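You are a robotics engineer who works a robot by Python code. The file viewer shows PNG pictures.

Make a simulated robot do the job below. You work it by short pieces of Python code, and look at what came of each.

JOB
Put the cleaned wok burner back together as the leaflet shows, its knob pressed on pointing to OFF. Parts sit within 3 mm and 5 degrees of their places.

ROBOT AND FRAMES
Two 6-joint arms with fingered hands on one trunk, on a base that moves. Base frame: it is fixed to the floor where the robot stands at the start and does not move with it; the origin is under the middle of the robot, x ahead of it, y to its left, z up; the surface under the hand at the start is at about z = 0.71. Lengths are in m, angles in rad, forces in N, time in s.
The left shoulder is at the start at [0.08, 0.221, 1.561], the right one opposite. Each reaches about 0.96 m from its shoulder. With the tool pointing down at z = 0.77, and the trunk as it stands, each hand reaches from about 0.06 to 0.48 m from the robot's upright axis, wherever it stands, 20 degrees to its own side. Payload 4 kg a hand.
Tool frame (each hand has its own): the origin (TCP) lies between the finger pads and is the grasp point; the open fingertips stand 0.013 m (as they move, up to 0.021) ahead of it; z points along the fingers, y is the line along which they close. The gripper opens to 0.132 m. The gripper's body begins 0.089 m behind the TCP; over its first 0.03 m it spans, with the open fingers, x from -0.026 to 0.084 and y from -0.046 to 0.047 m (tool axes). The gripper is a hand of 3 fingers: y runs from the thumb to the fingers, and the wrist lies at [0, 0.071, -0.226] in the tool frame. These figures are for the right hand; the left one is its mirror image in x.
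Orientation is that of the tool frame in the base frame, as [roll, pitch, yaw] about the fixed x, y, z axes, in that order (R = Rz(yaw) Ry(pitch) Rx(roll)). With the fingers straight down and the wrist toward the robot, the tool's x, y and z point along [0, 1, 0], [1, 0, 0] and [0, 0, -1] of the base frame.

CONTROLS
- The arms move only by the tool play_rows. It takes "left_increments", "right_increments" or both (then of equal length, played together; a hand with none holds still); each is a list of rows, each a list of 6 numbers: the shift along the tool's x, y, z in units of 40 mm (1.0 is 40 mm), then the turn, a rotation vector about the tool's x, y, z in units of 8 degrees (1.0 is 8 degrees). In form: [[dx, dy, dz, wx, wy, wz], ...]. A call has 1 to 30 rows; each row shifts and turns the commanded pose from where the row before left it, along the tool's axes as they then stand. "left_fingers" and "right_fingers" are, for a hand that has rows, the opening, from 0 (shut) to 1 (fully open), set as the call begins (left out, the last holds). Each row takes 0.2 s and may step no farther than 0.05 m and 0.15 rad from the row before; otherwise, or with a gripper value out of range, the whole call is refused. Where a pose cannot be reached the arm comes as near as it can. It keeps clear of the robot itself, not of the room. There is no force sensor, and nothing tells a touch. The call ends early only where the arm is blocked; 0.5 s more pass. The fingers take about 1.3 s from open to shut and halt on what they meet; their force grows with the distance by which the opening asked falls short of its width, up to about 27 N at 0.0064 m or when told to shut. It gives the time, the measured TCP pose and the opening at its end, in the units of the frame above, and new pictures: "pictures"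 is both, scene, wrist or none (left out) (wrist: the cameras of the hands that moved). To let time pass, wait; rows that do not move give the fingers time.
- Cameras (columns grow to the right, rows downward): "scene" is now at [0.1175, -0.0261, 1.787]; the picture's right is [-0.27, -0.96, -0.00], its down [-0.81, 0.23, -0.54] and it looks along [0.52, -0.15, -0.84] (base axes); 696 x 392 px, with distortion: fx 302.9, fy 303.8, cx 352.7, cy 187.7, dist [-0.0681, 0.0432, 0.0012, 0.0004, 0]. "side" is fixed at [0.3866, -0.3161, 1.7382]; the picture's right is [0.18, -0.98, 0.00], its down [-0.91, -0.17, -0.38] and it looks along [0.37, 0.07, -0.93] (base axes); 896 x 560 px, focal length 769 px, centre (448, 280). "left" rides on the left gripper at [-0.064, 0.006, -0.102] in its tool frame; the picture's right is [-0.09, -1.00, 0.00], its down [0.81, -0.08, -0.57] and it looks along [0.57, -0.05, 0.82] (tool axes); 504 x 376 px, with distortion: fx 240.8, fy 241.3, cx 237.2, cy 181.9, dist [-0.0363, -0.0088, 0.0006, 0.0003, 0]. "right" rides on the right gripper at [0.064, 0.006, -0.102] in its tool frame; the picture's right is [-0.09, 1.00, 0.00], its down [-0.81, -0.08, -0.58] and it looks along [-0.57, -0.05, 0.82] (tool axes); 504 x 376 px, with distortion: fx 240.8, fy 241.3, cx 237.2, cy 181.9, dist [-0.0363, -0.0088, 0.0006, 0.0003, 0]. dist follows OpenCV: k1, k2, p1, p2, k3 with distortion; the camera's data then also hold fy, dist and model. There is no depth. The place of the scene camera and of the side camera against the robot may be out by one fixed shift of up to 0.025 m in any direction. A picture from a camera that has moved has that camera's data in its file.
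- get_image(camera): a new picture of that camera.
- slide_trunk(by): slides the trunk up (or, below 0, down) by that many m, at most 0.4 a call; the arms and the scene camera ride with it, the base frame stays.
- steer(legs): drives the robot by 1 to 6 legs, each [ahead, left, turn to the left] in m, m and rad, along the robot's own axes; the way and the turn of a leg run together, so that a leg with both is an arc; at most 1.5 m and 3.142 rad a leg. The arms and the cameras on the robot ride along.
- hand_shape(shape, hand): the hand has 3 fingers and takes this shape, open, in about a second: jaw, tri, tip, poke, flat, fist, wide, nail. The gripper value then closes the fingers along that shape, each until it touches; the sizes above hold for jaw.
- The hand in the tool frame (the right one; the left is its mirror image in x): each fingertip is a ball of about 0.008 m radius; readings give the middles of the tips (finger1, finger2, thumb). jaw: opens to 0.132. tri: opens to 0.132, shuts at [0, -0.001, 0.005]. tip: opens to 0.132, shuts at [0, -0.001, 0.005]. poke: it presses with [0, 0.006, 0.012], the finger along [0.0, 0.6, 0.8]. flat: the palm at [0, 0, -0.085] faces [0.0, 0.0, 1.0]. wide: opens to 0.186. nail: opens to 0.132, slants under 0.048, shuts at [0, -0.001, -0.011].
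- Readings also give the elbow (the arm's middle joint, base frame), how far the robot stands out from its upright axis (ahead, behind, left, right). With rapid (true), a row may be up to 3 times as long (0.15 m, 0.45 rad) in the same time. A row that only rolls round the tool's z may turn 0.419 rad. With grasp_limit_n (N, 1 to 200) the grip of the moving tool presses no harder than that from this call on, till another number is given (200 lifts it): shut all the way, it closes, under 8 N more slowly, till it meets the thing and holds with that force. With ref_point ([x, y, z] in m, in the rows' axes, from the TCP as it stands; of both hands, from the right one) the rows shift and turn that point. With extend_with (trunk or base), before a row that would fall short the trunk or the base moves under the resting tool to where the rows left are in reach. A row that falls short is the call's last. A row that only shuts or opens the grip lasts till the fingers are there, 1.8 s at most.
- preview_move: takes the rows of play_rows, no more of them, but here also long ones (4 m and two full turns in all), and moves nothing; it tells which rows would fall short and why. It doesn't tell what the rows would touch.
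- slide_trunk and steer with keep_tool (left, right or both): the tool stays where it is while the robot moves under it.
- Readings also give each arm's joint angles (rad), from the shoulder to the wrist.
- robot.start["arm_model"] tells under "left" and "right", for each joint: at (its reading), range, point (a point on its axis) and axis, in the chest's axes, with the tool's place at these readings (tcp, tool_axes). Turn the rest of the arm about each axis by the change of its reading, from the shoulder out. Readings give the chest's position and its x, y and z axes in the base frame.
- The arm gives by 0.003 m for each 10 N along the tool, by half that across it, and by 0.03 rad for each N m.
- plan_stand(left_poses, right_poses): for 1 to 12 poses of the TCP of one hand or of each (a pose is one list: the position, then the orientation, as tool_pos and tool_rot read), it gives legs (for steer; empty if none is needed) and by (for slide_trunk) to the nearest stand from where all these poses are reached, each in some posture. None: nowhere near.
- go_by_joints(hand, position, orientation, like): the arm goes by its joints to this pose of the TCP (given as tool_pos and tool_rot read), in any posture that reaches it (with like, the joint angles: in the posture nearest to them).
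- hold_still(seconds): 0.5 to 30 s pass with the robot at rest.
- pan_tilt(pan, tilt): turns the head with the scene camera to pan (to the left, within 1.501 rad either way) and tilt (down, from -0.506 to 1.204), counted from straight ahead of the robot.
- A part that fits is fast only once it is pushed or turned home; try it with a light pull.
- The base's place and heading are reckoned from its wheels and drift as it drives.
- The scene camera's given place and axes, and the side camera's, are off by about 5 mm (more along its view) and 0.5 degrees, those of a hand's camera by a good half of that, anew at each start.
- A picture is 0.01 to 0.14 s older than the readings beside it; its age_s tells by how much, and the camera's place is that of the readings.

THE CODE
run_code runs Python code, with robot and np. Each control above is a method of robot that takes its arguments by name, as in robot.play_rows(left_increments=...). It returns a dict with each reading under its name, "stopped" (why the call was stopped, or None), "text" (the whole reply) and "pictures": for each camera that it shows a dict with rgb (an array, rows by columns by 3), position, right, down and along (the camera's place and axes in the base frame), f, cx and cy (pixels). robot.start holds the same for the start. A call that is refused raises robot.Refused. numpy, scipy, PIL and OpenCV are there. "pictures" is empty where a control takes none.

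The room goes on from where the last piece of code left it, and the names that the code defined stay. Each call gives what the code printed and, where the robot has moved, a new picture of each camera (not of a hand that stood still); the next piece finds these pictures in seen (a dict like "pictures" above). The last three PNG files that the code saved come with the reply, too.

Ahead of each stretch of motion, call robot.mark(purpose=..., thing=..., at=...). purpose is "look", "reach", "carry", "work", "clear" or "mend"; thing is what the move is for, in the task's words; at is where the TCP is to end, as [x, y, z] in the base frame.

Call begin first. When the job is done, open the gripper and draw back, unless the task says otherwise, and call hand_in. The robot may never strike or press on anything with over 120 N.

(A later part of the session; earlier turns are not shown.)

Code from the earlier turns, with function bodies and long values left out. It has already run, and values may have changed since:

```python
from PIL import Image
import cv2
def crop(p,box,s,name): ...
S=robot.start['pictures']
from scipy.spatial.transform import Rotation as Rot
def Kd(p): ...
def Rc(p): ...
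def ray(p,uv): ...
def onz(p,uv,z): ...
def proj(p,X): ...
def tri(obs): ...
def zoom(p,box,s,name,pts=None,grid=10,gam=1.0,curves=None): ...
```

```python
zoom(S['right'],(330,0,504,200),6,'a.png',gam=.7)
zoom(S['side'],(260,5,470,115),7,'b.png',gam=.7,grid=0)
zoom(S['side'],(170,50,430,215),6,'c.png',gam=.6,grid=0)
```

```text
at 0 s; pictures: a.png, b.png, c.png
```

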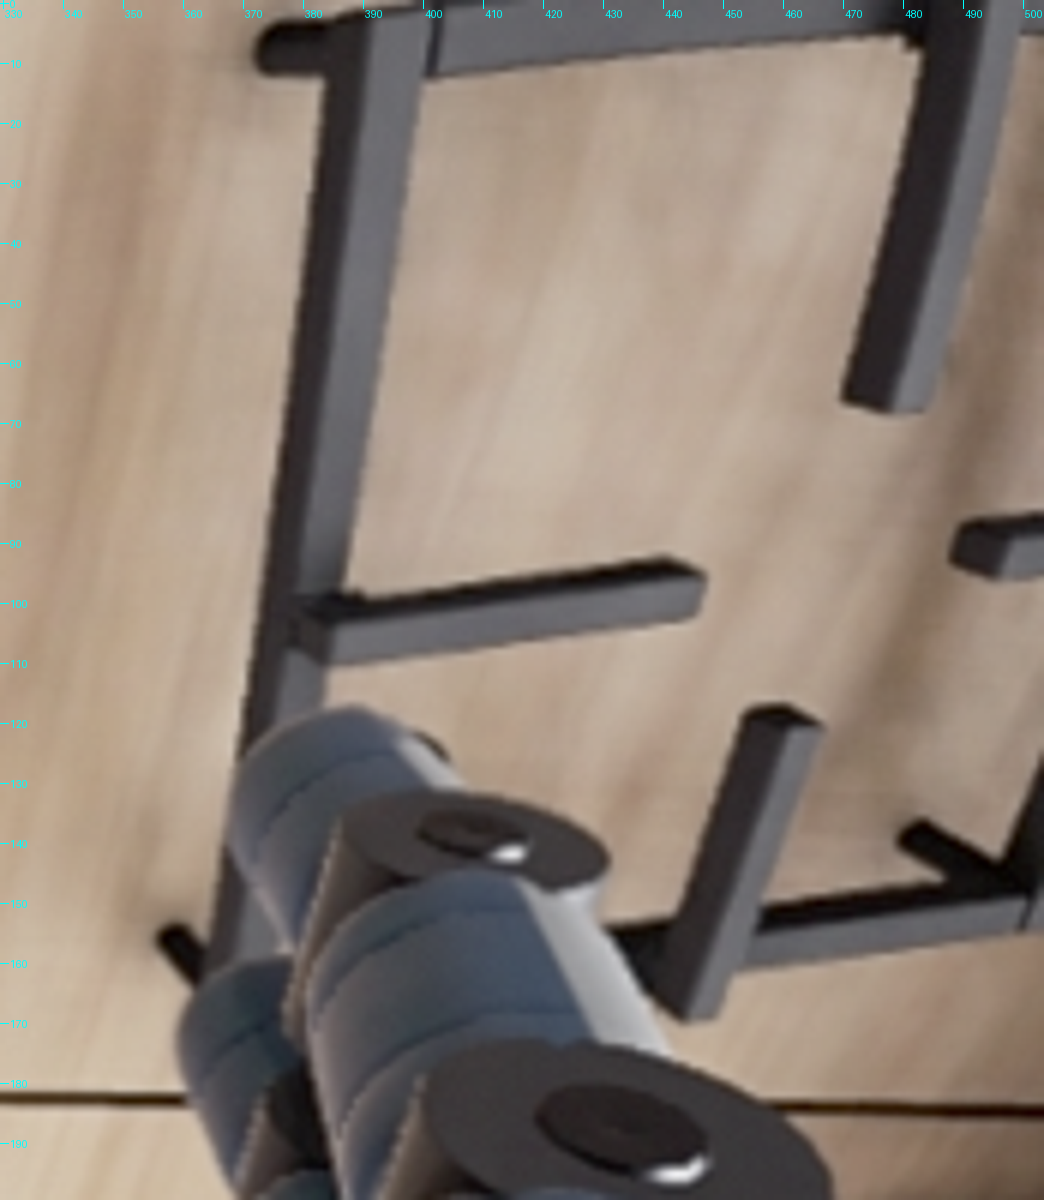

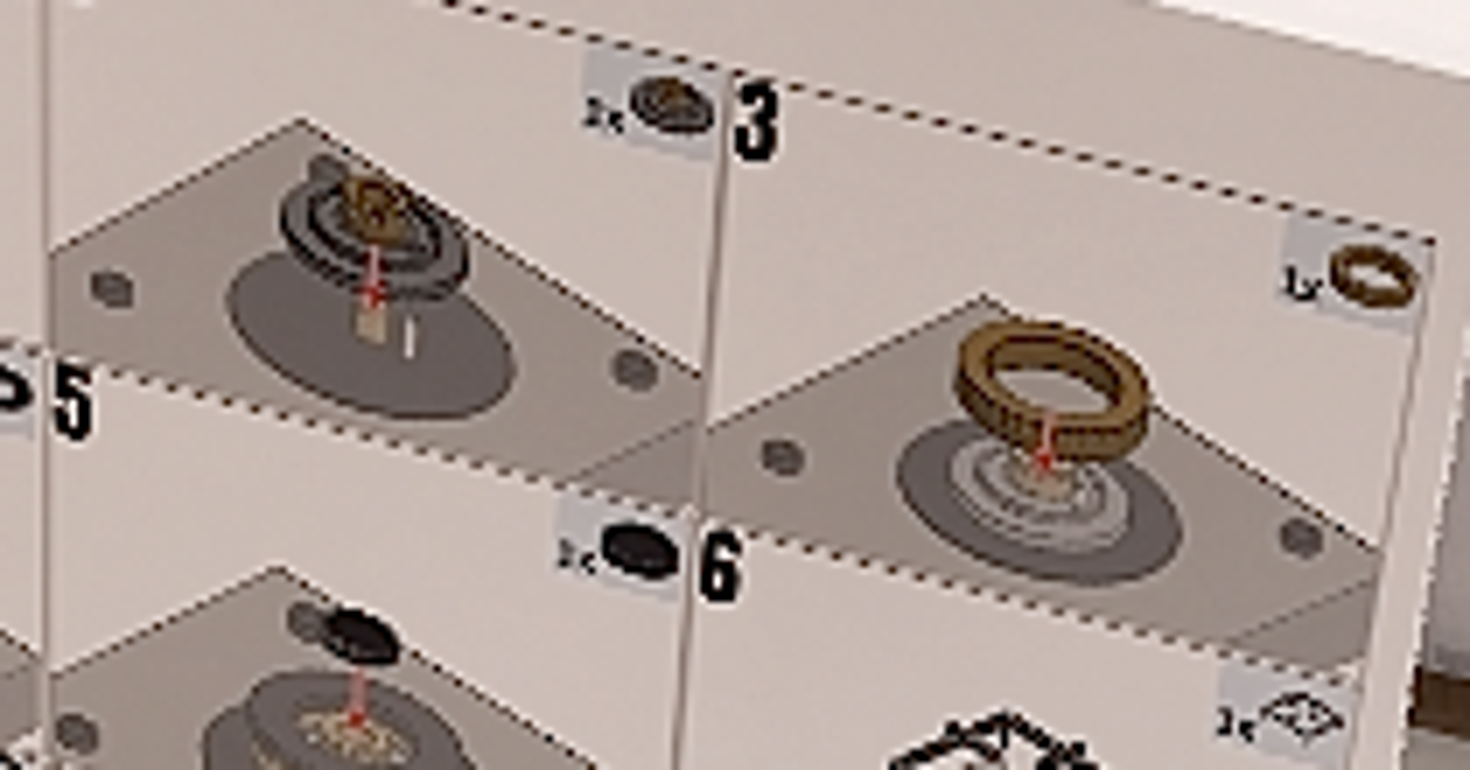

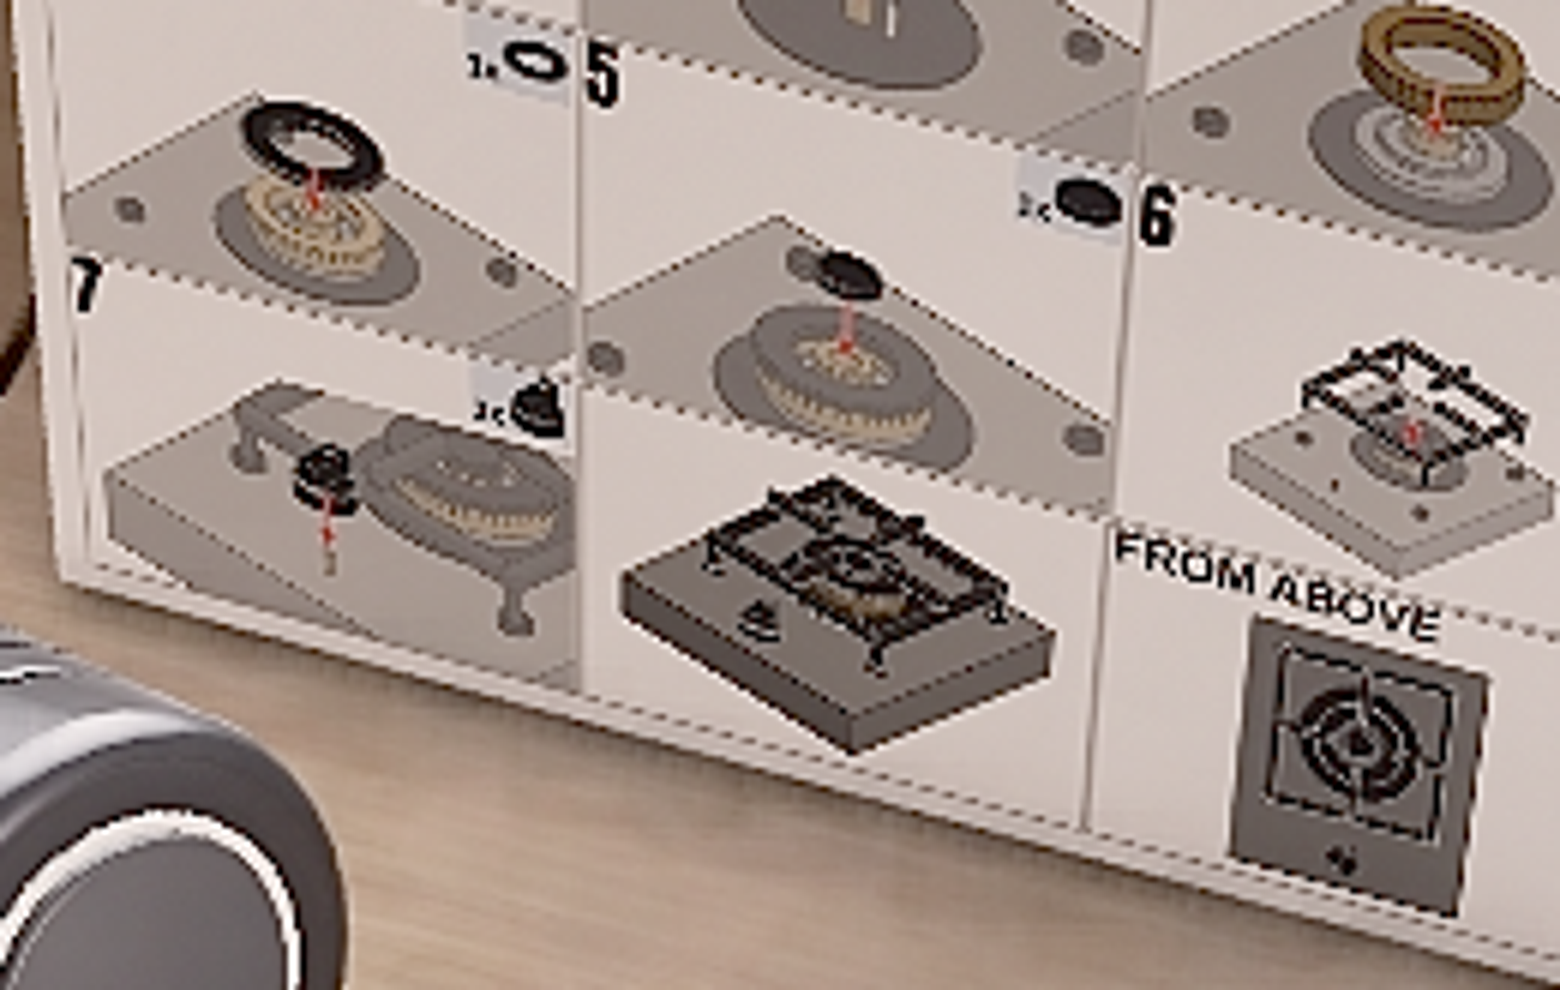

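```python
sd,sc,lf,rt=S['side'],S['scene'],S['left'],S['right']
pts={'sFL':((394.0,242.7),(339.8,175.1)),'sFR':((532.3,281.0),(387.1,168.8)),'sNL':((346.0,375.7),(347.4,217.9)),'sNR':((493.8,420.0),(398.6,210.2)),
'jet':((441.5,324.0),(368.4,189.9)),'cFL':((374.7,219.7),(329.5,171.4)),'cFR':((565.5,271),(394.5,162.5)),'cNL':((291.5,438.7),(340.5,243.5)),'cNR':((505.3,505.7),(414.8,231.5)),
'spin':((404.3,441.3),(376.6,227.3)),'base':((264.2,319.7),(309.8,215.6)),'crown':((509.5,192),(364.2,150.3)),'ring':((598.5,209.3),(392,145.2)),'cap':((712.3,242),(427.6,141.4)),'fNL':((596.3,435),(427.2,204.5))}
for k,(a,b) in pts.items(): print(k,*tri([(sd,a),(sc,b)]))
print('base L',tri([(sd,(264.2,319.7)),(lf,(142.6,93))]),tri([(sc,(309.8,215.6)),(lf,(142.6,93))]))
print('hole',tri([(sd,(284.1,316.3)),(lf,(135,74.7))]))
print('fNL',tri([(sd,(596.3,435)),(rt,(374.5,8.2))]))
print('fFR',tri([(sd,(741.3,311.7)),(rt,(482,138.7))]))
print('hob NL corner',tri([(sd,(291.5,438.7)),(lf,(261,40))]))
for z in (0.71,0.75): 
    for k,(a,b) in pts.items(): print(z,k,onz(sd,a,z),onz(sc,b,z))
```

```text
sFL [ 0.8069 -0.1656  0.7879] [array([0.7, 1.4]), array([-0.4, -0.3])]
sFR [ 0.7844 -0.3588  0.7884] [array([0.9, 1.7]), array([-0.5, -0.4])]
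sNL [ 0.6138 -0.1441  0.7875] [array([0.9, 1.7]), array([-0.5, -0.4])]
sNR [ 0.5922 -0.3374  0.7866] [array([0.8, 1.4]), array([-0.5, -0.3])]
jet [ 0.6986 -0.2515  0.804 ] [array([0.7, 1.3]), array([-0.4, -0.3])]
cFL [ 0.8394 -0.1308  0.7825] [array([0.5, 1. ]), array([-0.3, -0.2])]
cFR [ 0.8087 -0.4006  0.7847] [array([0.8, 1.4]), array([-0.4, -0.3])]
cNL [ 0.5253 -0.0949  0.7826] [array([0.7, 1.3]), array([-0.4, -0.3])]
cNR [ 0.4952 -0.3663  0.7811] [array([0.1, 0.2]), array([-0.1, -0. ])]
spin [ 0.5448 -0.2342  0.7952] [array([0.9, 1.6]), array([-0.5, -0.4])]
base [ 0.6771 -0.0123  0.7576] [array([0.7, 1.4]), array([-0.4, -0.4])]
crown [ 0.9335 -0.3082  0.7494] [array([0.7, 1.5]), array([-0.4, -0.4])]
ring [ 0.9323 -0.4393  0.7431] [array([0.7, 1.3]), array([-0.4, -0.3])]
cap [ 0.9104 -0.6048  0.7418] [array([0.7, 1.1]), array([-0.3, -0.2])]
fNL [ 0.608  -0.4723  0.7369] [array([0.7, 1.1]), array([-0.4, -0.2])]
base L (array([ 0.6286, -0.0622,  0.9277]), [array([-1.2, -0.7]), array([ 0.6, -2.3])]) (array([ 0.6897, -0.0101,  0.7423]), [array([-1.1, -1.2]), array([ 3.9, -2.5])])
hole (array([ 0.6748, -0.0479,  0.8098]), [array([-1.7, -2.2]), array([ 2.1, -2.6])])
fNL (array([ 0.6032, -0.467 ,  0.7637]), [array([-0.1,  0. ]), array([0. , 0.1])])
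fFR (array([ 0.8215, -0.6467,  0.7251]), [array([-5.2, -2. ]), array([-2.6,  4.6])])
hob NL corner (array([ 0.5367, -0.082 ,  0.7239]), [array([ 1.8, -0.7]), array([0.8, 1.8])])
0.71 sFL [ 0.8434 -0.1518  0.71  ] [ 0.8585 -0.1776  0.71  ]
0.71 sFR [ 0.8196 -0.3606  0.71  ] [ 0.8342 -0.3863  0.71  ]
0.71 sNL [ 0.6344 -0.1284  0.71  ] [ 0.6501 -0.1547  0.71  ]
0.71 sNR [ 0.6105 -0.3377  0.71  ] [ 0.6268 -0.3626  0.71  ]
0.71 jet [ 0.7317 -0.2437  0.71  ] [ 0.7523 -0.2742  0.71  ]
0.71 cFL [ 0.8752 -0.1157  0.71  ] [ 0.8899 -0.1392  0.71  ]
0.71 cFR [ 0.8438 -0.4058  0.71  ] [ 0.8581 -0.4298  0.71  ]
0.71 cNL [ 0.5374 -0.0767  0.71  ] [ 0.5531 -0.1011  0.71  ]
0.71 cNR [ 0.5034 -0.3698  0.71  ] [ 0.5217 -0.3904  0.71  ]
0.71 spin [ 0.561  -0.2252  0.71  ] [ 0.5795 -0.2535  0.71  ]
0.71 base [0.693 0.004 0.71 ] [ 0.7009 -0.0129  0.71  ]
0.71 crown [ 0.9576 -0.3065  0.71  ] [ 0.962 -0.32   0.71 ]
0.71 ring [ 0.9525 -0.4422  0.71  ] [ 0.956  -0.4535  0.71  ]
0.71 cap [ 0.9287 -0.6129  0.71  ] [ 0.9328 -0.6234  0.71  ]
0.71 fNL [ 0.6152 -0.4754  0.71  ] [ 0.6193 -0.4848  0.71  ]
0.75 sFL [ 0.8256 -0.1582  0.75  ] [ 0.831 -0.172  0.75 ]
0.75 sFR [ 0.8028 -0.3589  0.75  ] [ 0.8076 -0.3729  0.75  ]
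0.75 sNL [ 0.6248 -0.1357  0.75  ] [ 0.6303 -0.15    0.75  ]
0.75 sNR [ 0.6018 -0.3369  0.75  ] [ 0.6079 -0.3501  0.75  ]
0.75 jet [ 0.7183 -0.2465  0.75  ] [ 0.7287 -0.265   0.75  ]
0.75 cFL [ 0.8562 -0.1235  0.75  ] [ 0.8612 -0.135   0.75  ]
0.75 cFR [ 0.826  -0.4023  0.75  ] [ 0.8305 -0.4148  0.75  ]
0.75 cNL [ 0.5315 -0.086   0.75  ] [ 0.5369 -0.0983  0.75  ]
0.75 cNR [ 0.4989 -0.3677  0.75  ] [ 0.5067 -0.3769  0.75  ]
0.75 spin [ 0.5542 -0.2287  0.75  ] [ 0.5624 -0.245   0.75  ]
0.75 base [ 0.6811 -0.0084  0.75  ] [ 0.6792 -0.0134  0.75  ]
0.75 crown [ 0.9354 -0.3068  0.75  ] [ 0.9306 -0.3091  0.75  ]
0.75 ring [ 0.9305 -0.4373  0.75  ] [ 0.9249 -0.4376  0.75  ]
0.75 cap [ 0.9076 -0.6013  0.75  ] [ 0.9025 -0.6012  0.75  ]
0.75 fNL [ 0.6063 -0.4692  0.75  ] [ 0.6007 -0.4677  0.75  ]
at 0 s; pictures: none, as the robot has not moved
```

```python
zoom(sc,(200,220,600,392),3.5,'a.png',grid=20,gam=.8)
zoom(lf,(230,0,504,200),4,'b.png',grid=20,gam=.7)
for n,uv in dict(legL=(287,304),legL2=(268,306),legR=(438,278),legR2=(457,276)).items(): print(n,onz(sc,uv,0))
for uv in [(0,310),(200,281),(420,247),(540,226),(690,200)]: print('edge',onz(sc,uv,0.735))
for uv in [(280,467),(440,517),(40,393)]: print('edge side',onz(sd,uv,0.735))
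print('btn',tri([(sc,(319,385)),(lf,(350,110))]),tri([(sc,(379,366)),(lf,(381,22))]))
for uv in [(300,380),(312,362),(340,353),(375,346),(397,356),(409,385)]: print('base',onz(sc,uv,0.25))
# leaflet, wall
print('leaf BR',tri([(sd,(442,216)),(sc,(347.5,165))]),'leaf TR',tri([(sd,(475,17)),(sc,(340.5,96.5))]),'leaf BL',tri([(sd,(180,147)),(sc,(251,178.5))]))
for uv in [(480,110),(820,191)]: print('wall foot',onz(sd,uv,0.735))
for uv in [(480,42),(896,142)]: print('sill edge',onz(sd,uv,0.9),onz(sd,uv,0.85),onz(sd,uv,0.95))
for uv in [(345,104),(465,88)]: print('sill edge sc',onz(sc,uv,0.9),onz(sc,uv,0.85),onz(sc,uv,0.95))
```

```text
legL [0.5688 0.2349 0.    ]
legL2 [0.5866 0.3411 0.    ]
legR [ 0.4703 -0.6509  0.    ]
legR2 [ 0.4491 -0.7654  0.    ]
edge [0.6269 1.0378 0.735 ]
edge [0.5402 0.4107 0.735 ]
edge [ 0.4492 -0.3771  0.735 ]
edge [ 0.3975 -0.8615  0.735 ]
edge [ 0.334  -1.5173  0.735 ]
edge side [ 0.496  -0.0773  0.735 ]
edge side [ 0.4724 -0.2902  0.735 ]
edge side [0.5323 0.2617 0.735 ]
btn (array([0.1367, 0.129 , 0.2333]), [array([-1.4, -0.1]), array([ 1. , -1.5])]) (array([ 0.1328, -0.1468,  0.2283]), [array([-1.1,  0.3]), array([ 0.8, -1.9])])
base [0.1747 0.1974 0.25  ]
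base [0.2284 0.1326 0.25  ]
base [0.2294 0.003  0.25  ]
base [ 0.2134 -0.158   0.25  ]
base [ 0.1472 -0.2407  0.25  ]
base [ 0.028  -0.2522  0.25  ]
leaf BR (array([ 0.8825, -0.2176,  0.7396]), [array([0.7, 1.4]), array([-0.4, -0.3])]) leaf TR (array([ 1.0297, -0.2331,  0.9909]), [array([0.8, 2.4]), array([-0.5, -0.6])]) leaf BL (array([0.9268, 0.1928, 0.7389]), [array([0.5, 1. ]), array([-0.3, -0.3])])
wall foot [ 1.0778 -0.2402  0.735 ]
wall foot [ 1.0278 -0.7579  0.735 ]
sill edge [ 1.0713 -0.2348  0.9   ] [ 1.1122 -0.23    0.85  ] [ 1.0305 -0.2397  0.95  ]
sill edge [ 1.0114 -0.7802  0.9   ] [ 1.0487 -0.8079  0.85  ] [ 0.9741 -0.7525  0.95  ]
sill edge sc [ 1.0782 -0.2643  0.9   ] [ 1.1323 -0.2777  0.85  ] [ 1.024  -0.2508  0.95  ]
sill edge sc [ 1.0359 -0.8099  0.9   ] [ 1.0876 -0.854   0.85  ] [ 0.9841 -0.7657  0.95  ]
at 0 s; pictures: a.png, b.png
```

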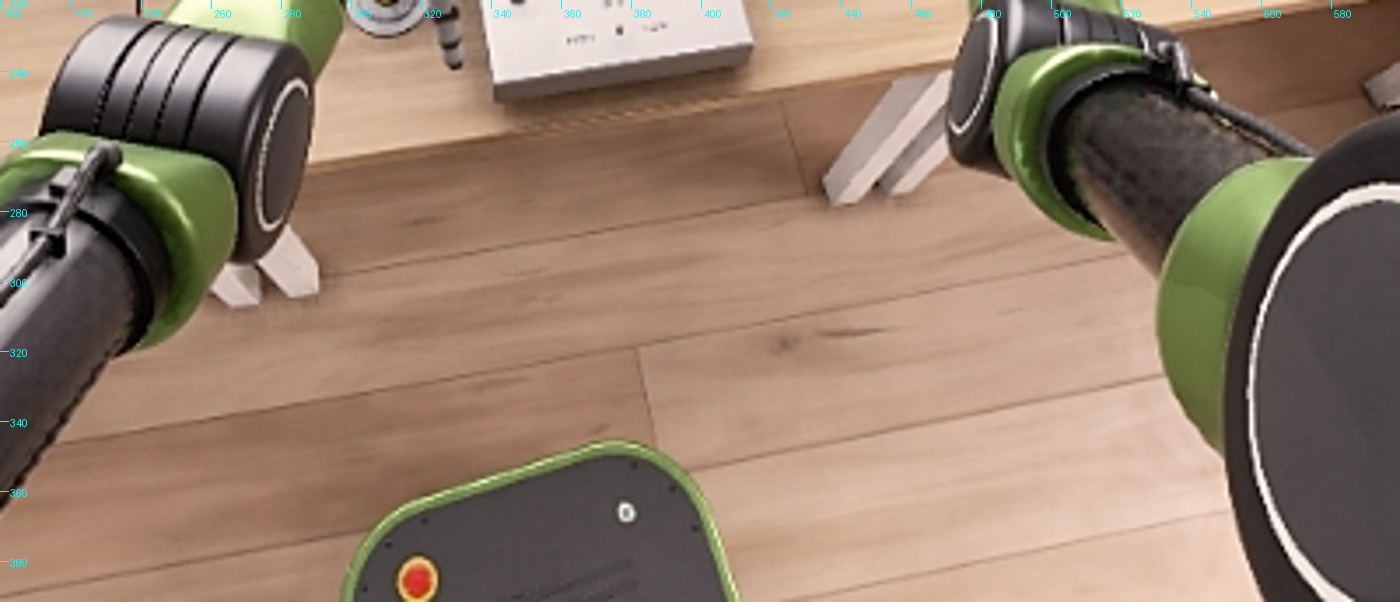

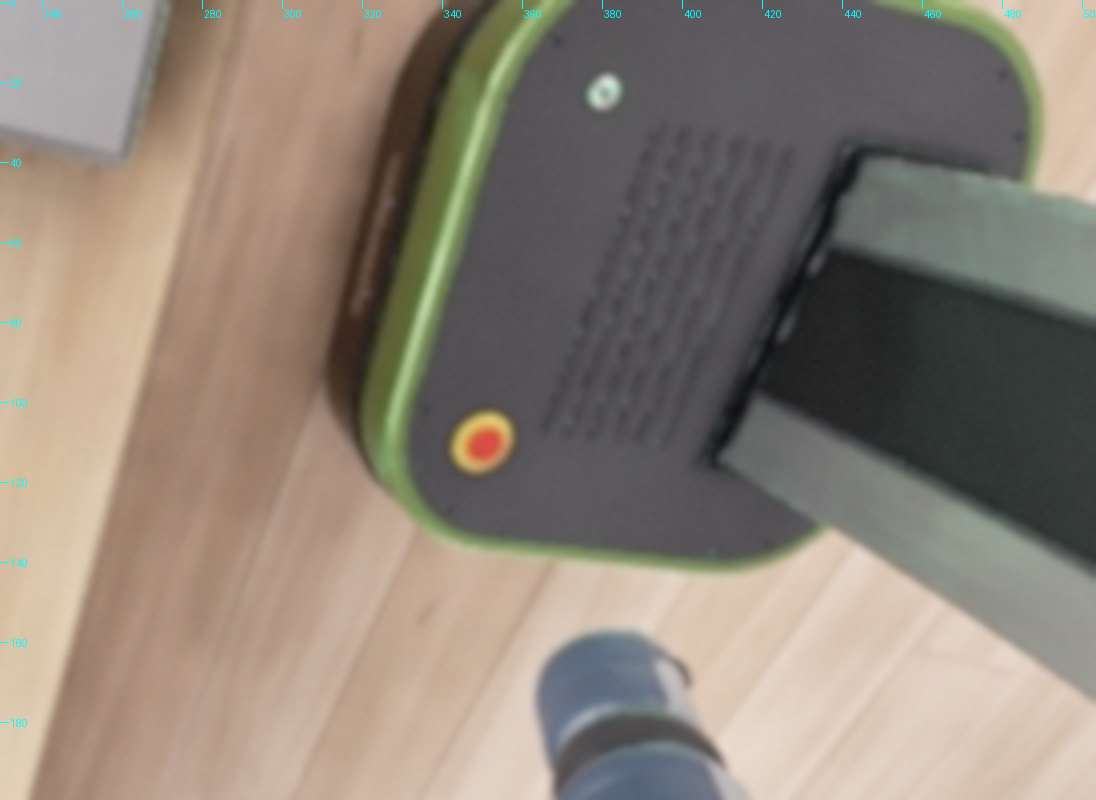

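```python
AM=robot.start['arm_model']
def rv(v): return Rot.from_rotvec(v).as_matrix()
def Rz(a): return rv([0,0,a])
def E2R(e): return Rot.from_euler('xyz',e).as_matrix()
def R2E(R): return Rot.from_matrix(R).as_euler('xyz')
D0=np.array([[0,1,0],[1,0,0],[0,0,-1.]]).T
def Rd(yawdeg,tilt=0):  # yaw = heading of tool y; tilt about tool x
    return Rz(np.radians(yawdeg))@D0@rv([np.radians(tilt),0,0])
def fk(h,q,full=False):
    m=AM[h];R=np.eye(3);t=np.zeros(3);P=[];A=[]
    for i in range(7):
        a=np.array(m['axis'][i]);p=np.array(m['point'][i])
        P.append(R@p+t);A.append(R@a)
        if i==2: continue
        Ri=rv(a/np.linalg.norm(a)*(q[i]-m['at'][i]))
        t=R@(p-Ri@p)+t;R=R@Ri
    T=np.array(m['tool_axes']).T
    u,s,vt=np.linalg.svd(T);T=u@vt
    out=(R@np.array(m['tcp'])+t,R@T)
    return out+(np.array(P),np.array(A)) if full else out
IDX=[0,1,3,4,5,6]
def ik(h,p,R,q0):
    q=np.array(q0,float)
    for it in range(60):
        pp,RR,P,A=fk(h,q,True)
        e=np.r_[p-pp,0.3*Rot.from_matrix(R@RR.T).as_rotvec()]
        if np.linalg.norm(e)<2e-5: break
        J=np.array([np.r_[np.cross(A[i],pp-P[i]),0.3*A[i]] for i in IDX]).T
        dq=np.linalg.solve(J.T@J+2e-4*np.eye(6),J.T@e)
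        dq*=min(1,0.4/np.abs(dq).max())
        q[IDX]+=dq
    rg=np.array(AM[h]['range']);mg=np.minimum(q-rg[:,0],rg[:,1]-q)[IDX]
    return q,np.linalg.norm(e),mg.min()
def ikw(h,p,R,stand,q0=None):
    x,y,th,z=stand;Rb=Rz(th)
    if q0 is None: q0=AM[h]['at']
    return ik(h,Rb.T@(np.array(p)-[x,y,z])-[0.004,0,0],Rb.T@R,q0)
print(fk('left',robot.start['left_joint angles']))
stand=(0.30,-0.25,-0.11,1.35)
T=dict(base=('left',[0.68,-0.01,0.74]),knob=('left',[0.82,0.03,0.73]),Lhob=('left',[0.70,-0.25,0.79]),Lspin=('left',[0.545,-0.235,0.79]),
 crown=('right',[0.935,-0.31,0.72]),ring=('right',[0.93,-0.44,0.72]),cap=('right',[0.91,-0.6,0.72]),Rhob=('right',[0.70,-0.25,0.79]))
def table(stand,T,yaws=(-150,-120,-90,-60,-30,0,30,60,90,120,150),dz=(0,0.1)):
    print('stand',stand);print(' '*8,*['%6d'%y for y in yaws])
    for k,(h,p) in T.items():
        row=[]
        res={}
        for seq in ([y for y in yaws if y>=0],[y for y in yaws if y<0][::-1]):
            q0=None
            for y in seq:
                ms=[]
                for d in dz:
                    q,e,m=ikw(h,np.array(p)+[0,0,d],Rd(y),stand,q0); ms.append(m if e<1e-3 else -9)
                    if e<1e-3:q0=q
                res[y]=min(ms)
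        print('%8s'%k,*['%6.2f'%res[y] for y in yaws])
for st in [(0.25,-0.25,-0.11,1.35),(0.32,-0.25,-0.11,1.35),(0.32,-0.25,-0.11,1.45),(0.38,-0.25,-0.11,1.40)]: table(st,T)
```

```text
(array([ 0.5594, -0.04  , -0.5715]), array([[-0.0012,  1.    ,  0.0041],
       [ 1.    ,  0.0012, -0.0011],
       [-0.0011,  0.0041, -1.    ]]))
stand (0.25, -0.25, -0.11, 1.35)
           -150   -120    -90    -60    -30      0     30     60     90    120    150
    base   0.35   0.39   0.06  -0.24  -0.49  -0.62  -0.55  -0.33  -0.04   0.29   0.37
    knob   0.30   0.51   0.21  -0.08  -0.31  -0.44  -0.40  -0.22   0.05   0.35   0.60
    Lhob   0.23  -0.06  -0.35  -0.60  -0.70  -0.58  -0.32  -0.03   0.26   0.36  -0.18
   Lspin   0.03  -0.28  -0.56  -0.77  -0.76  -0.55  -0.26   0.05   0.16   0.11  -0.56
   crown   0.22  -9.00  -9.00  -9.00  -9.00  -9.00  -9.00  -9.00  -9.00  -9.00  -9.00
    ring   0.45   0.42  -9.00  -9.00  -9.00  -9.00  -9.00  -9.00  -9.00  -0.57  -0.75
     cap   0.70  -9.00  -9.00  -9.00  -9.00  -9.00  -9.00  -9.00  -9.00   0.64   0.27
    Rhob  -0.14   0.39   0.28  -0.00  -0.29  -0.53  -0.63  -0.53  -0.29  -0.00   0.29
stand (0.32, -0.25, -0.11, 1.35)
           -150   -120    -90    -60    -30      0     30     60     90    120    150
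    base   0.21   0.26   0.06  -0.26  -0.51  -0.64  -0.58  -0.37  -0.08   0.26   0.22
    knob   0.28   0.49   0.17  -0.13  -0.38  -0.53  -0.50  -0.30  -0.03   0.29   0.58
    Lhob   0.14  -0.16  -0.45  -0.69  -0.75  -0.58  -0.31  -0.01   0.30   0.28  -0.32
   Lspin  -0.12  -0.42  -0.67  -0.80  -0.69  -0.45  -0.15   0.11   0.05  -0.10  -0.91
   crown   0.15   0.73   0.46  -9.00  -9.00  -9.00  -9.00  -9.00  -9.00  -0.73  -0.91
    ring   0.41   0.58   0.30   0.04  -9.00  -9.00  -9.00  -9.00   0.23   0.51   0.55
     cap   0.69   0.41   0.14  -9.00  -9.00  -9.00  -9.00   0.10   0.37   0.65   0.22
    Rhob  -0.25   0.31   0.29  -0.00  -0.30  -0.56  -0.71  -0.63  -0.39  -0.10   0.20
stand (0.32, -0.25, -0.11, 1.45)
           -150   -120    -90    -60    -30      0     30     60     90    120    150
    base   0.49   0.54   0.28  -0.02  -0.24  -0.35  -0.30  -0.12   0.15   0.49   0.51
    knob   0.37   0.73   0.39   0.10  -0.13  -0.24  -0.22  -0.06   0.19   0.51   0.78
    Lhob   0.38   0.05  -0.23  -0.42  -0.47  -0.34  -0.10   0.21   0.55   0.38  -0.37
   Lspin   0.11  -0.19  -0.40  -0.49  -0.42  -0.21   0.08   0.37   0.31  -0.10  -1.06
   crown  -0.68  -9.00  -9.00  -9.00  -9.00  -9.00  -9.00  -9.00  -9.00  -9.00  -9.00
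    ring   0.54  -9.00  -9.00  -9.00  -9.00  -9.00  -9.00  -9.00  -9.00  -9.00   0.53
     cap   0.52  -9.00  -9.00  -9.00  -9.00  -9.00  -9.00  -9.00  -9.00   0.47   0.31
    Rhob  -0.28   0.41   0.53   0.21  -0.09  -0.32  -0.43  -0.37  -0.18   0.10   0.43
stand (0.38, -0.25, -0.11, 1.4)
           -150   -120    -90    -60    -30      0     30     60     90    120    150
    base   0.26   0.30   0.18  -0.13  -0.35  -0.47  -0.43  -0.26   0.01   0.32   0.27
    knob   0.31   0.59   0.27  -0.04  -0.29  -0.43  -0.41  -0.24   0.03   0.35   0.57
    Lhob   0.17  -0.15  -0.43  -0.61  -0.61  -0.43  -0.16   0.16   0.34   0.21  -0.55
   Lspin  -0.16  -0.43  -0.60  -0.61  -0.46  -0.20   0.12   0.16   0.12  -0.60  -1.32
   crown   0.13   0.76   0.51   0.23  -9.00  -9.00  -9.00  -9.00   0.17   0.44   0.74
    ring   0.44   0.63   0.33   0.06  -0.13  -9.00  -9.00  -0.00   0.25   0.55   0.61
     cap  -1.15  -1.03  -0.87  -0.73  -0.63  -0.63  -0.72  -0.87  -1.02  -1.15  -1.22
    Rhob  -0.42   0.27   0.45   0.14  -0.18  -0.44  -0.60  -0.57  -0.37  -0.09   0.23
at 0 s; pictures: none, as the robot has not moved
```

```python
T1=dict(base=('left',[0.68,-0.01,0.74]),Lhob=('left',[0.70,-0.25,0.79]),knob=('left',[0.82,0.03,0.73]),Lspin=('left',[0.545,-0.235,0.78]))
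for z in (1.56,1.5): table((0.23,-0.24,0,z),T1,yaws=(0,15,30,45,60,75,90,105,120,135,150),dz=(0,0.08))
T2=dict(crown=('right',[0.935,-0.31,0.72]),ring=('right',[0.93,-0.44,0.72]),cap=('right',[0.91,-0.6,0.72]),Rhob=('right',[0.70,-0.25,0.79]),
 gR=('right',[0.72,-0.67,0.75]),gL=('left',[0.69,-0.475,0.75]),gR2=('right',[0.69,-0.35,0.8]),gL2=('left',[0.71,-0.155,0.8]),knob=('left',[0.82,0.03,0.73]),Lspin=('left',[0.545,-0.235,0.78]))
for z in (1.28,1.33): table((0.23,-0.24,0,z),T2,yaws=(-135,-120,-105,-90,-75,0,75,90,105,120,135),dz=(0,0.09))
```

```text
stand (0.23, -0.24, 0, 1.56)
              0     15     30     45     60     75     90    105    120    135    150
    base  -9.00  -9.00  -9.00  -9.00  -9.00   0.42   0.55   0.70   0.80   0.87   0.85
    Lhob  -9.00  -9.00  -9.00  -9.00   0.48   0.65   0.77   0.86   0.68   0.29  -0.18
    knob  -9.00  -9.00  -9.00  -9.00  -9.00  -9.00  -9.00  -9.00  -9.00  -9.00  -9.00
   Lspin   0.05   0.15   0.27   0.41   0.57   0.75   0.91   0.82   0.43  -0.06  -0.72
stand (0.23, -0.24, 0, 1.5)
              0     15     30     45     60     75     90    105    120    135    150
    base  -0.10  -0.08  -0.04   0.03   0.13   0.26   0.40   0.56   0.73   0.91   0.72
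    Lhob  -0.08  -0.00   0.10   0.22   0.37   0.52   0.68   0.84   0.58   0.23  -0.17
    knob  -9.00  -9.00  -9.00  -9.00  -9.00  -9.00  -9.00  -9.00  -9.00   0.29   0.51
   Lspin  -0.11  -0.00   0.13   0.27   0.44   0.62   0.74   0.71   0.35  -0.08  -0.60
stand (0.23, -0.24, 0, 1.28)
           -135   -120   -105    -90    -75      0     75     90    105    120    135
   crown   0.50   0.67   0.55   0.43  -9.00  -9.00  -9.00  -9.00  -9.00   0.46   0.58
    ring   0.65   0.53   0.41   0.28  -9.00  -9.00  -9.00   0.25   0.38   0.50   0.63
     cap   0.53   0.40   0.27   0.15  -9.00  -9.00   0.24   0.37   0.50   0.62   0.48
    Rhob   0.12   0.34   0.24   0.13  -0.00  -0.68  -0.53  -0.39  -0.25  -0.11   0.03
      gR   0.14  -0.01  -0.15  -0.29  -0.43  -0.58   0.08   0.22   0.35   0.41   0.17
      gL   0.10  -0.02  -0.13  -0.22  -9.00  -0.16   0.45   0.57   0.31   0.04  -0.26
     gR2   0.29   0.20   0.09  -0.04  -0.18  -0.84  -0.48  -0.34  -0.20  -0.06   0.07
     gL2   0.07  -0.06  -0.20  -0.34  -0.48  -0.79  -0.13   0.01   0.13   0.24   0.25
    knob   0.50   0.39   0.25   0.11  -0.03  -0.52  -0.13   0.01   0.15   0.29   0.42
   Lspin  -0.18  -0.33  -0.47  -0.61  -0.75  -0.65   0.06   0.17   0.14   0.11  -0.10
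stand (0.23, -0.24, 0, 1.33)
           -135   -120   -105    -90    -75      0     75     90    105    120    135
   crown   0.56   0.52  -9.00  -9.00  -9.00  -9.00  -9.00  -9.00  -9.00  -9.00   0.25
    ring   0.76   0.64   0.40  -9.00  -9.00  -9.00  -9.00  -9.00   0.27   0.60   0.74
     cap   0.64   0.47  -9.00  -9.00  -9.00  -9.00  -9.00   0.39   0.61   0.74   0.54
    Rhob   0.16   0.41   0.37   0.24   0.10  -0.58  -0.44  -0.31  -0.16  -0.02   0.13
      gR   0.24   0.09  -0.06  -0.20  -0.33  -0.46   0.18   0.33   0.47   0.47   0.20
      gL   0.20   0.09  -9.00  -9.00  -9.00  -9.00   0.56   0.63   0.36   0.06  -0.27
     gR2   0.35   0.34   0.21   0.07  -0.08  -0.72  -0.39  -0.25  -0.10   0.04   0.19
     gL2   0.18   0.04  -0.11  -0.26  -0.40  -0.68  -0.03   0.11   0.25   0.37   0.30
    knob   0.62   0.50   0.36   0.21   0.07  -0.39  -0.03   0.11   0.25   0.40   0.54
   Lspin  -0.08  -0.23  -0.38  -0.52  -0.64  -0.55   0.19   0.27   0.23   0.19  -0.10
at 0 s; pictures: none, as the robot has not moved
```

```python
LOG=[]
last=robot.start
def keep(r):
    global last
    last=r;LOG.append(r)
    return r
def pose(h,r=None):
    r=r or last
    return np.array(r[h+'_tool_pos'],float),E2R(r[h+'_tool_rot'])
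def yawof(R): return np.degrees(np.arctan2(R[1,1],R[0,1]))
def show(r=None):
    r=r or last
    print('t',r['time'],'stopped',r['stopped'])
    for h in('left','right'):
        p,R=pose(h,r);print(h,p,'yaw %.1f'%yawof(R),'z',R[:,2],'w',r[h+'_grip_width'],'q',r[h+'_joint angles'])
    print('base',r['robot x, y, heading'],'chest',r['chest position'])
robot.mark(purpose='reach',thing='burner base',at=[0.68,-0.01,0.74])
r=keep(robot.steer(legs=[[0.23,-0.24,0]]))
print(r['text'])
```

```text
time: 2.8
left_tool_pos: [0.8006, -0.283, 0.9856]
left_tool_rot: [-3.139, -0.004, 1.574]
left_grip_width: 0.1316
left_shape: jaw
left_fingertips: [[-0.0128, 0.0738, 0.0043], [0.0124, 0.0739, 0.0058], [0.0005, -0.075, 0.0039]]
left_joint angles: [-0.443, 0.75, 0.0, 0.639, 0.311, -2.018, 0.489]
left_elbow: [0.5688, -0.1405, 1.3125]
right_tool_pos: [0.7002, -0.7689, 0.9368]
right_tool_rot: [-3.139, -0.002, 1.571]
right_grip_width: 0.1318
right_shape: jaw
right_fingertips: [[0.0125, 0.0742, 0.0049], [-0.0123, 0.0727, 0.0051], [0.0002, -0.0747, 0.0039]]
right_joint angles: [0.593, 0.499, 0.0, 0.939, -0.408, -2.011, -0.66]
right_elbow: [0.4945, -0.582, 1.2497]
trunk travel left (down, up): [-0.814, 0.026]
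robot x, y, heading: [0.2348, -0.2359, 0.004]
stands out: [0.704, 0.29, 0.312, 0.585]
chest position: [0.2385, -0.2453, 1.5608]
chest axes: [[1.0, 0.0031, -0.0041], [-0.0031, 1.0, 0.0027], [0.0042, -0.0027, 1.0]]
head pan, tilt: [-0.278, 0.998]
at 3 s; pictures: scene, right, left, side
```

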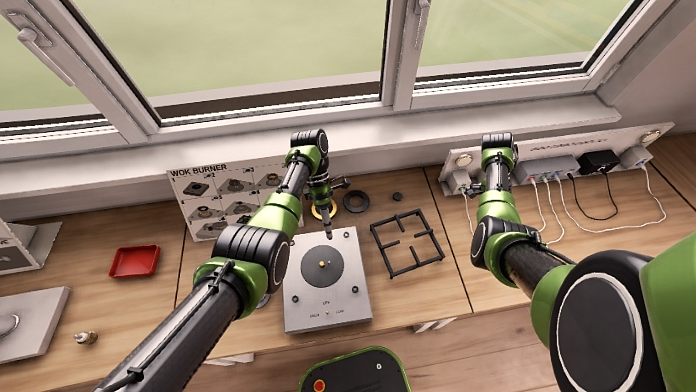

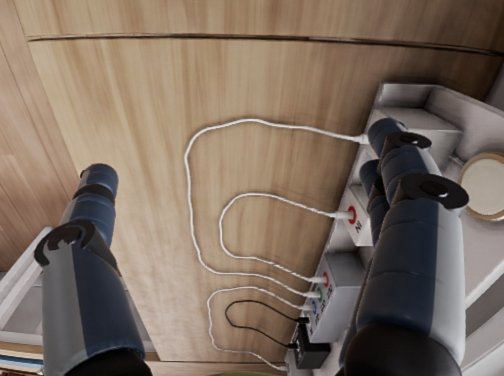

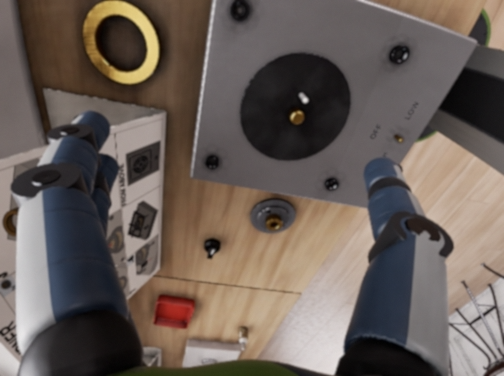

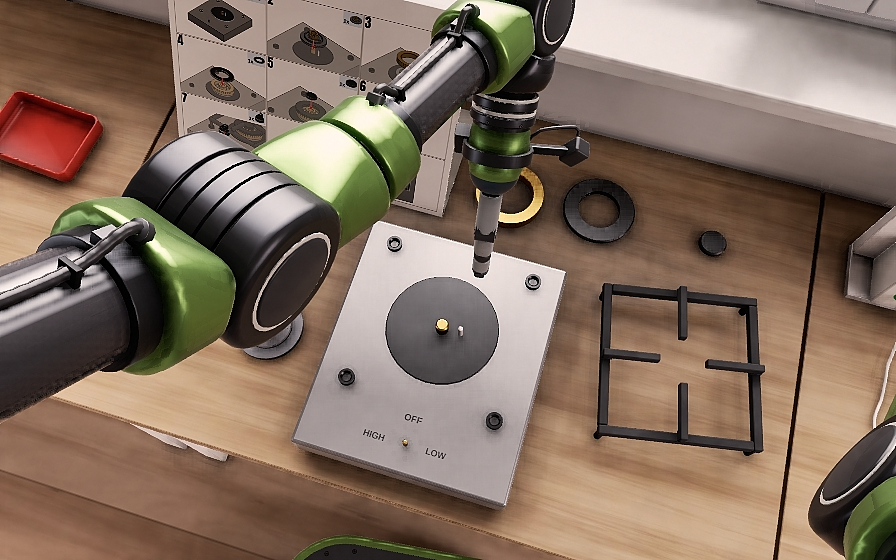

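```python
P1=dict(seen)
CAMT={'left':np.array([-0.064,0.006,-0.102]),'right':np.array([0.064,0.006,-0.102])}
for PP,rr in((S,robot.start),(P1,last)):
    for h in('left','right'):
        p,R=pose(h,rr);c=PP[h]
        print(h,c['position'],'in tool',R.T@(c['position']-p),(R.T@Rc(c)).T.ravel())
    print(PP['scene']['position'],Rc(PP['scene']).T.ravel())
g=robot.get_image(camera='left');print(g.keys());print({k:v for k,v in g['pictures']['left'].items() if k!='rgb'}); print(g['text'])
print(np.abs(g['pictures']['left']['rgb'].astype(int)-P1['left']['rgb']).mean())
zoom(P1['left'],(180,0,440,280),4.5,'a.png',grid=20,gam=.7)
zoom(P1['left'],(70,0,180,100),9,'b.png',grid=10,gam=.8)
```

```text
left [ 0.5722 -0.1077  1.0869] in tool [-0.0627  0.0059 -0.1011] [-0.0926 -0.9957  0.0021  0.8168 -0.0772 -0.5717  0.5694 -0.0512  0.8205]
right [ 0.4712 -0.464   1.041 ] in tool [ 0.0634  0.0069 -0.1021] [-0.0902  0.9959  0.0001 -0.8157 -0.0738 -0.5737 -0.5714 -0.0518  0.819 ]
[ 0.1175 -0.0261  1.787 ] [-0.2732 -0.962  -0.0007 -0.8101  0.2304 -0.5391  0.5188 -0.1468 -0.8422]
left [ 0.8062 -0.3464  1.0862] in tool [-0.063   0.0051 -0.1009] [-0.0907 -0.9959  0.0004  0.8148 -0.0744 -0.575   0.5726 -0.0519  0.8182]
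right [ 0.706  -0.7056  1.041 ] in tool [ 0.0635  0.0055 -0.1041] [-0.0905  0.9959 -0.0001 -0.8151 -0.0742 -0.5745 -0.5722 -0.0519  0.8185]
[ 0.3516 -0.2684  1.7868] [-0.2703 -0.9628 -0.0014 -0.8113  0.2285 -0.5381  0.5184 -0.1443 -0.8429]
dict_keys(['stopped', 'text', 'taken', 'pictures'])
{'position': array([ 0.8062, -0.3464,  1.0862]), 'right': array([-0.9956, -0.0939,  0.0019]), 'down': array([-0.0756,  0.8123,  0.5784]), 'along': array([-0.0558,  0.5757, -0.8157]), 'f': 240.8, 'cx': 237.2, 'cy': 181.9, 'fy': 241.3, 'dist': array([-0.0363, -0.0088,  0.0006,  0.0003,  0.    ]), 'model': 'radial', 'age_s': 0.033}
taken
3.9062711077338736
at 3 s; pictures: a.png, b.png
```

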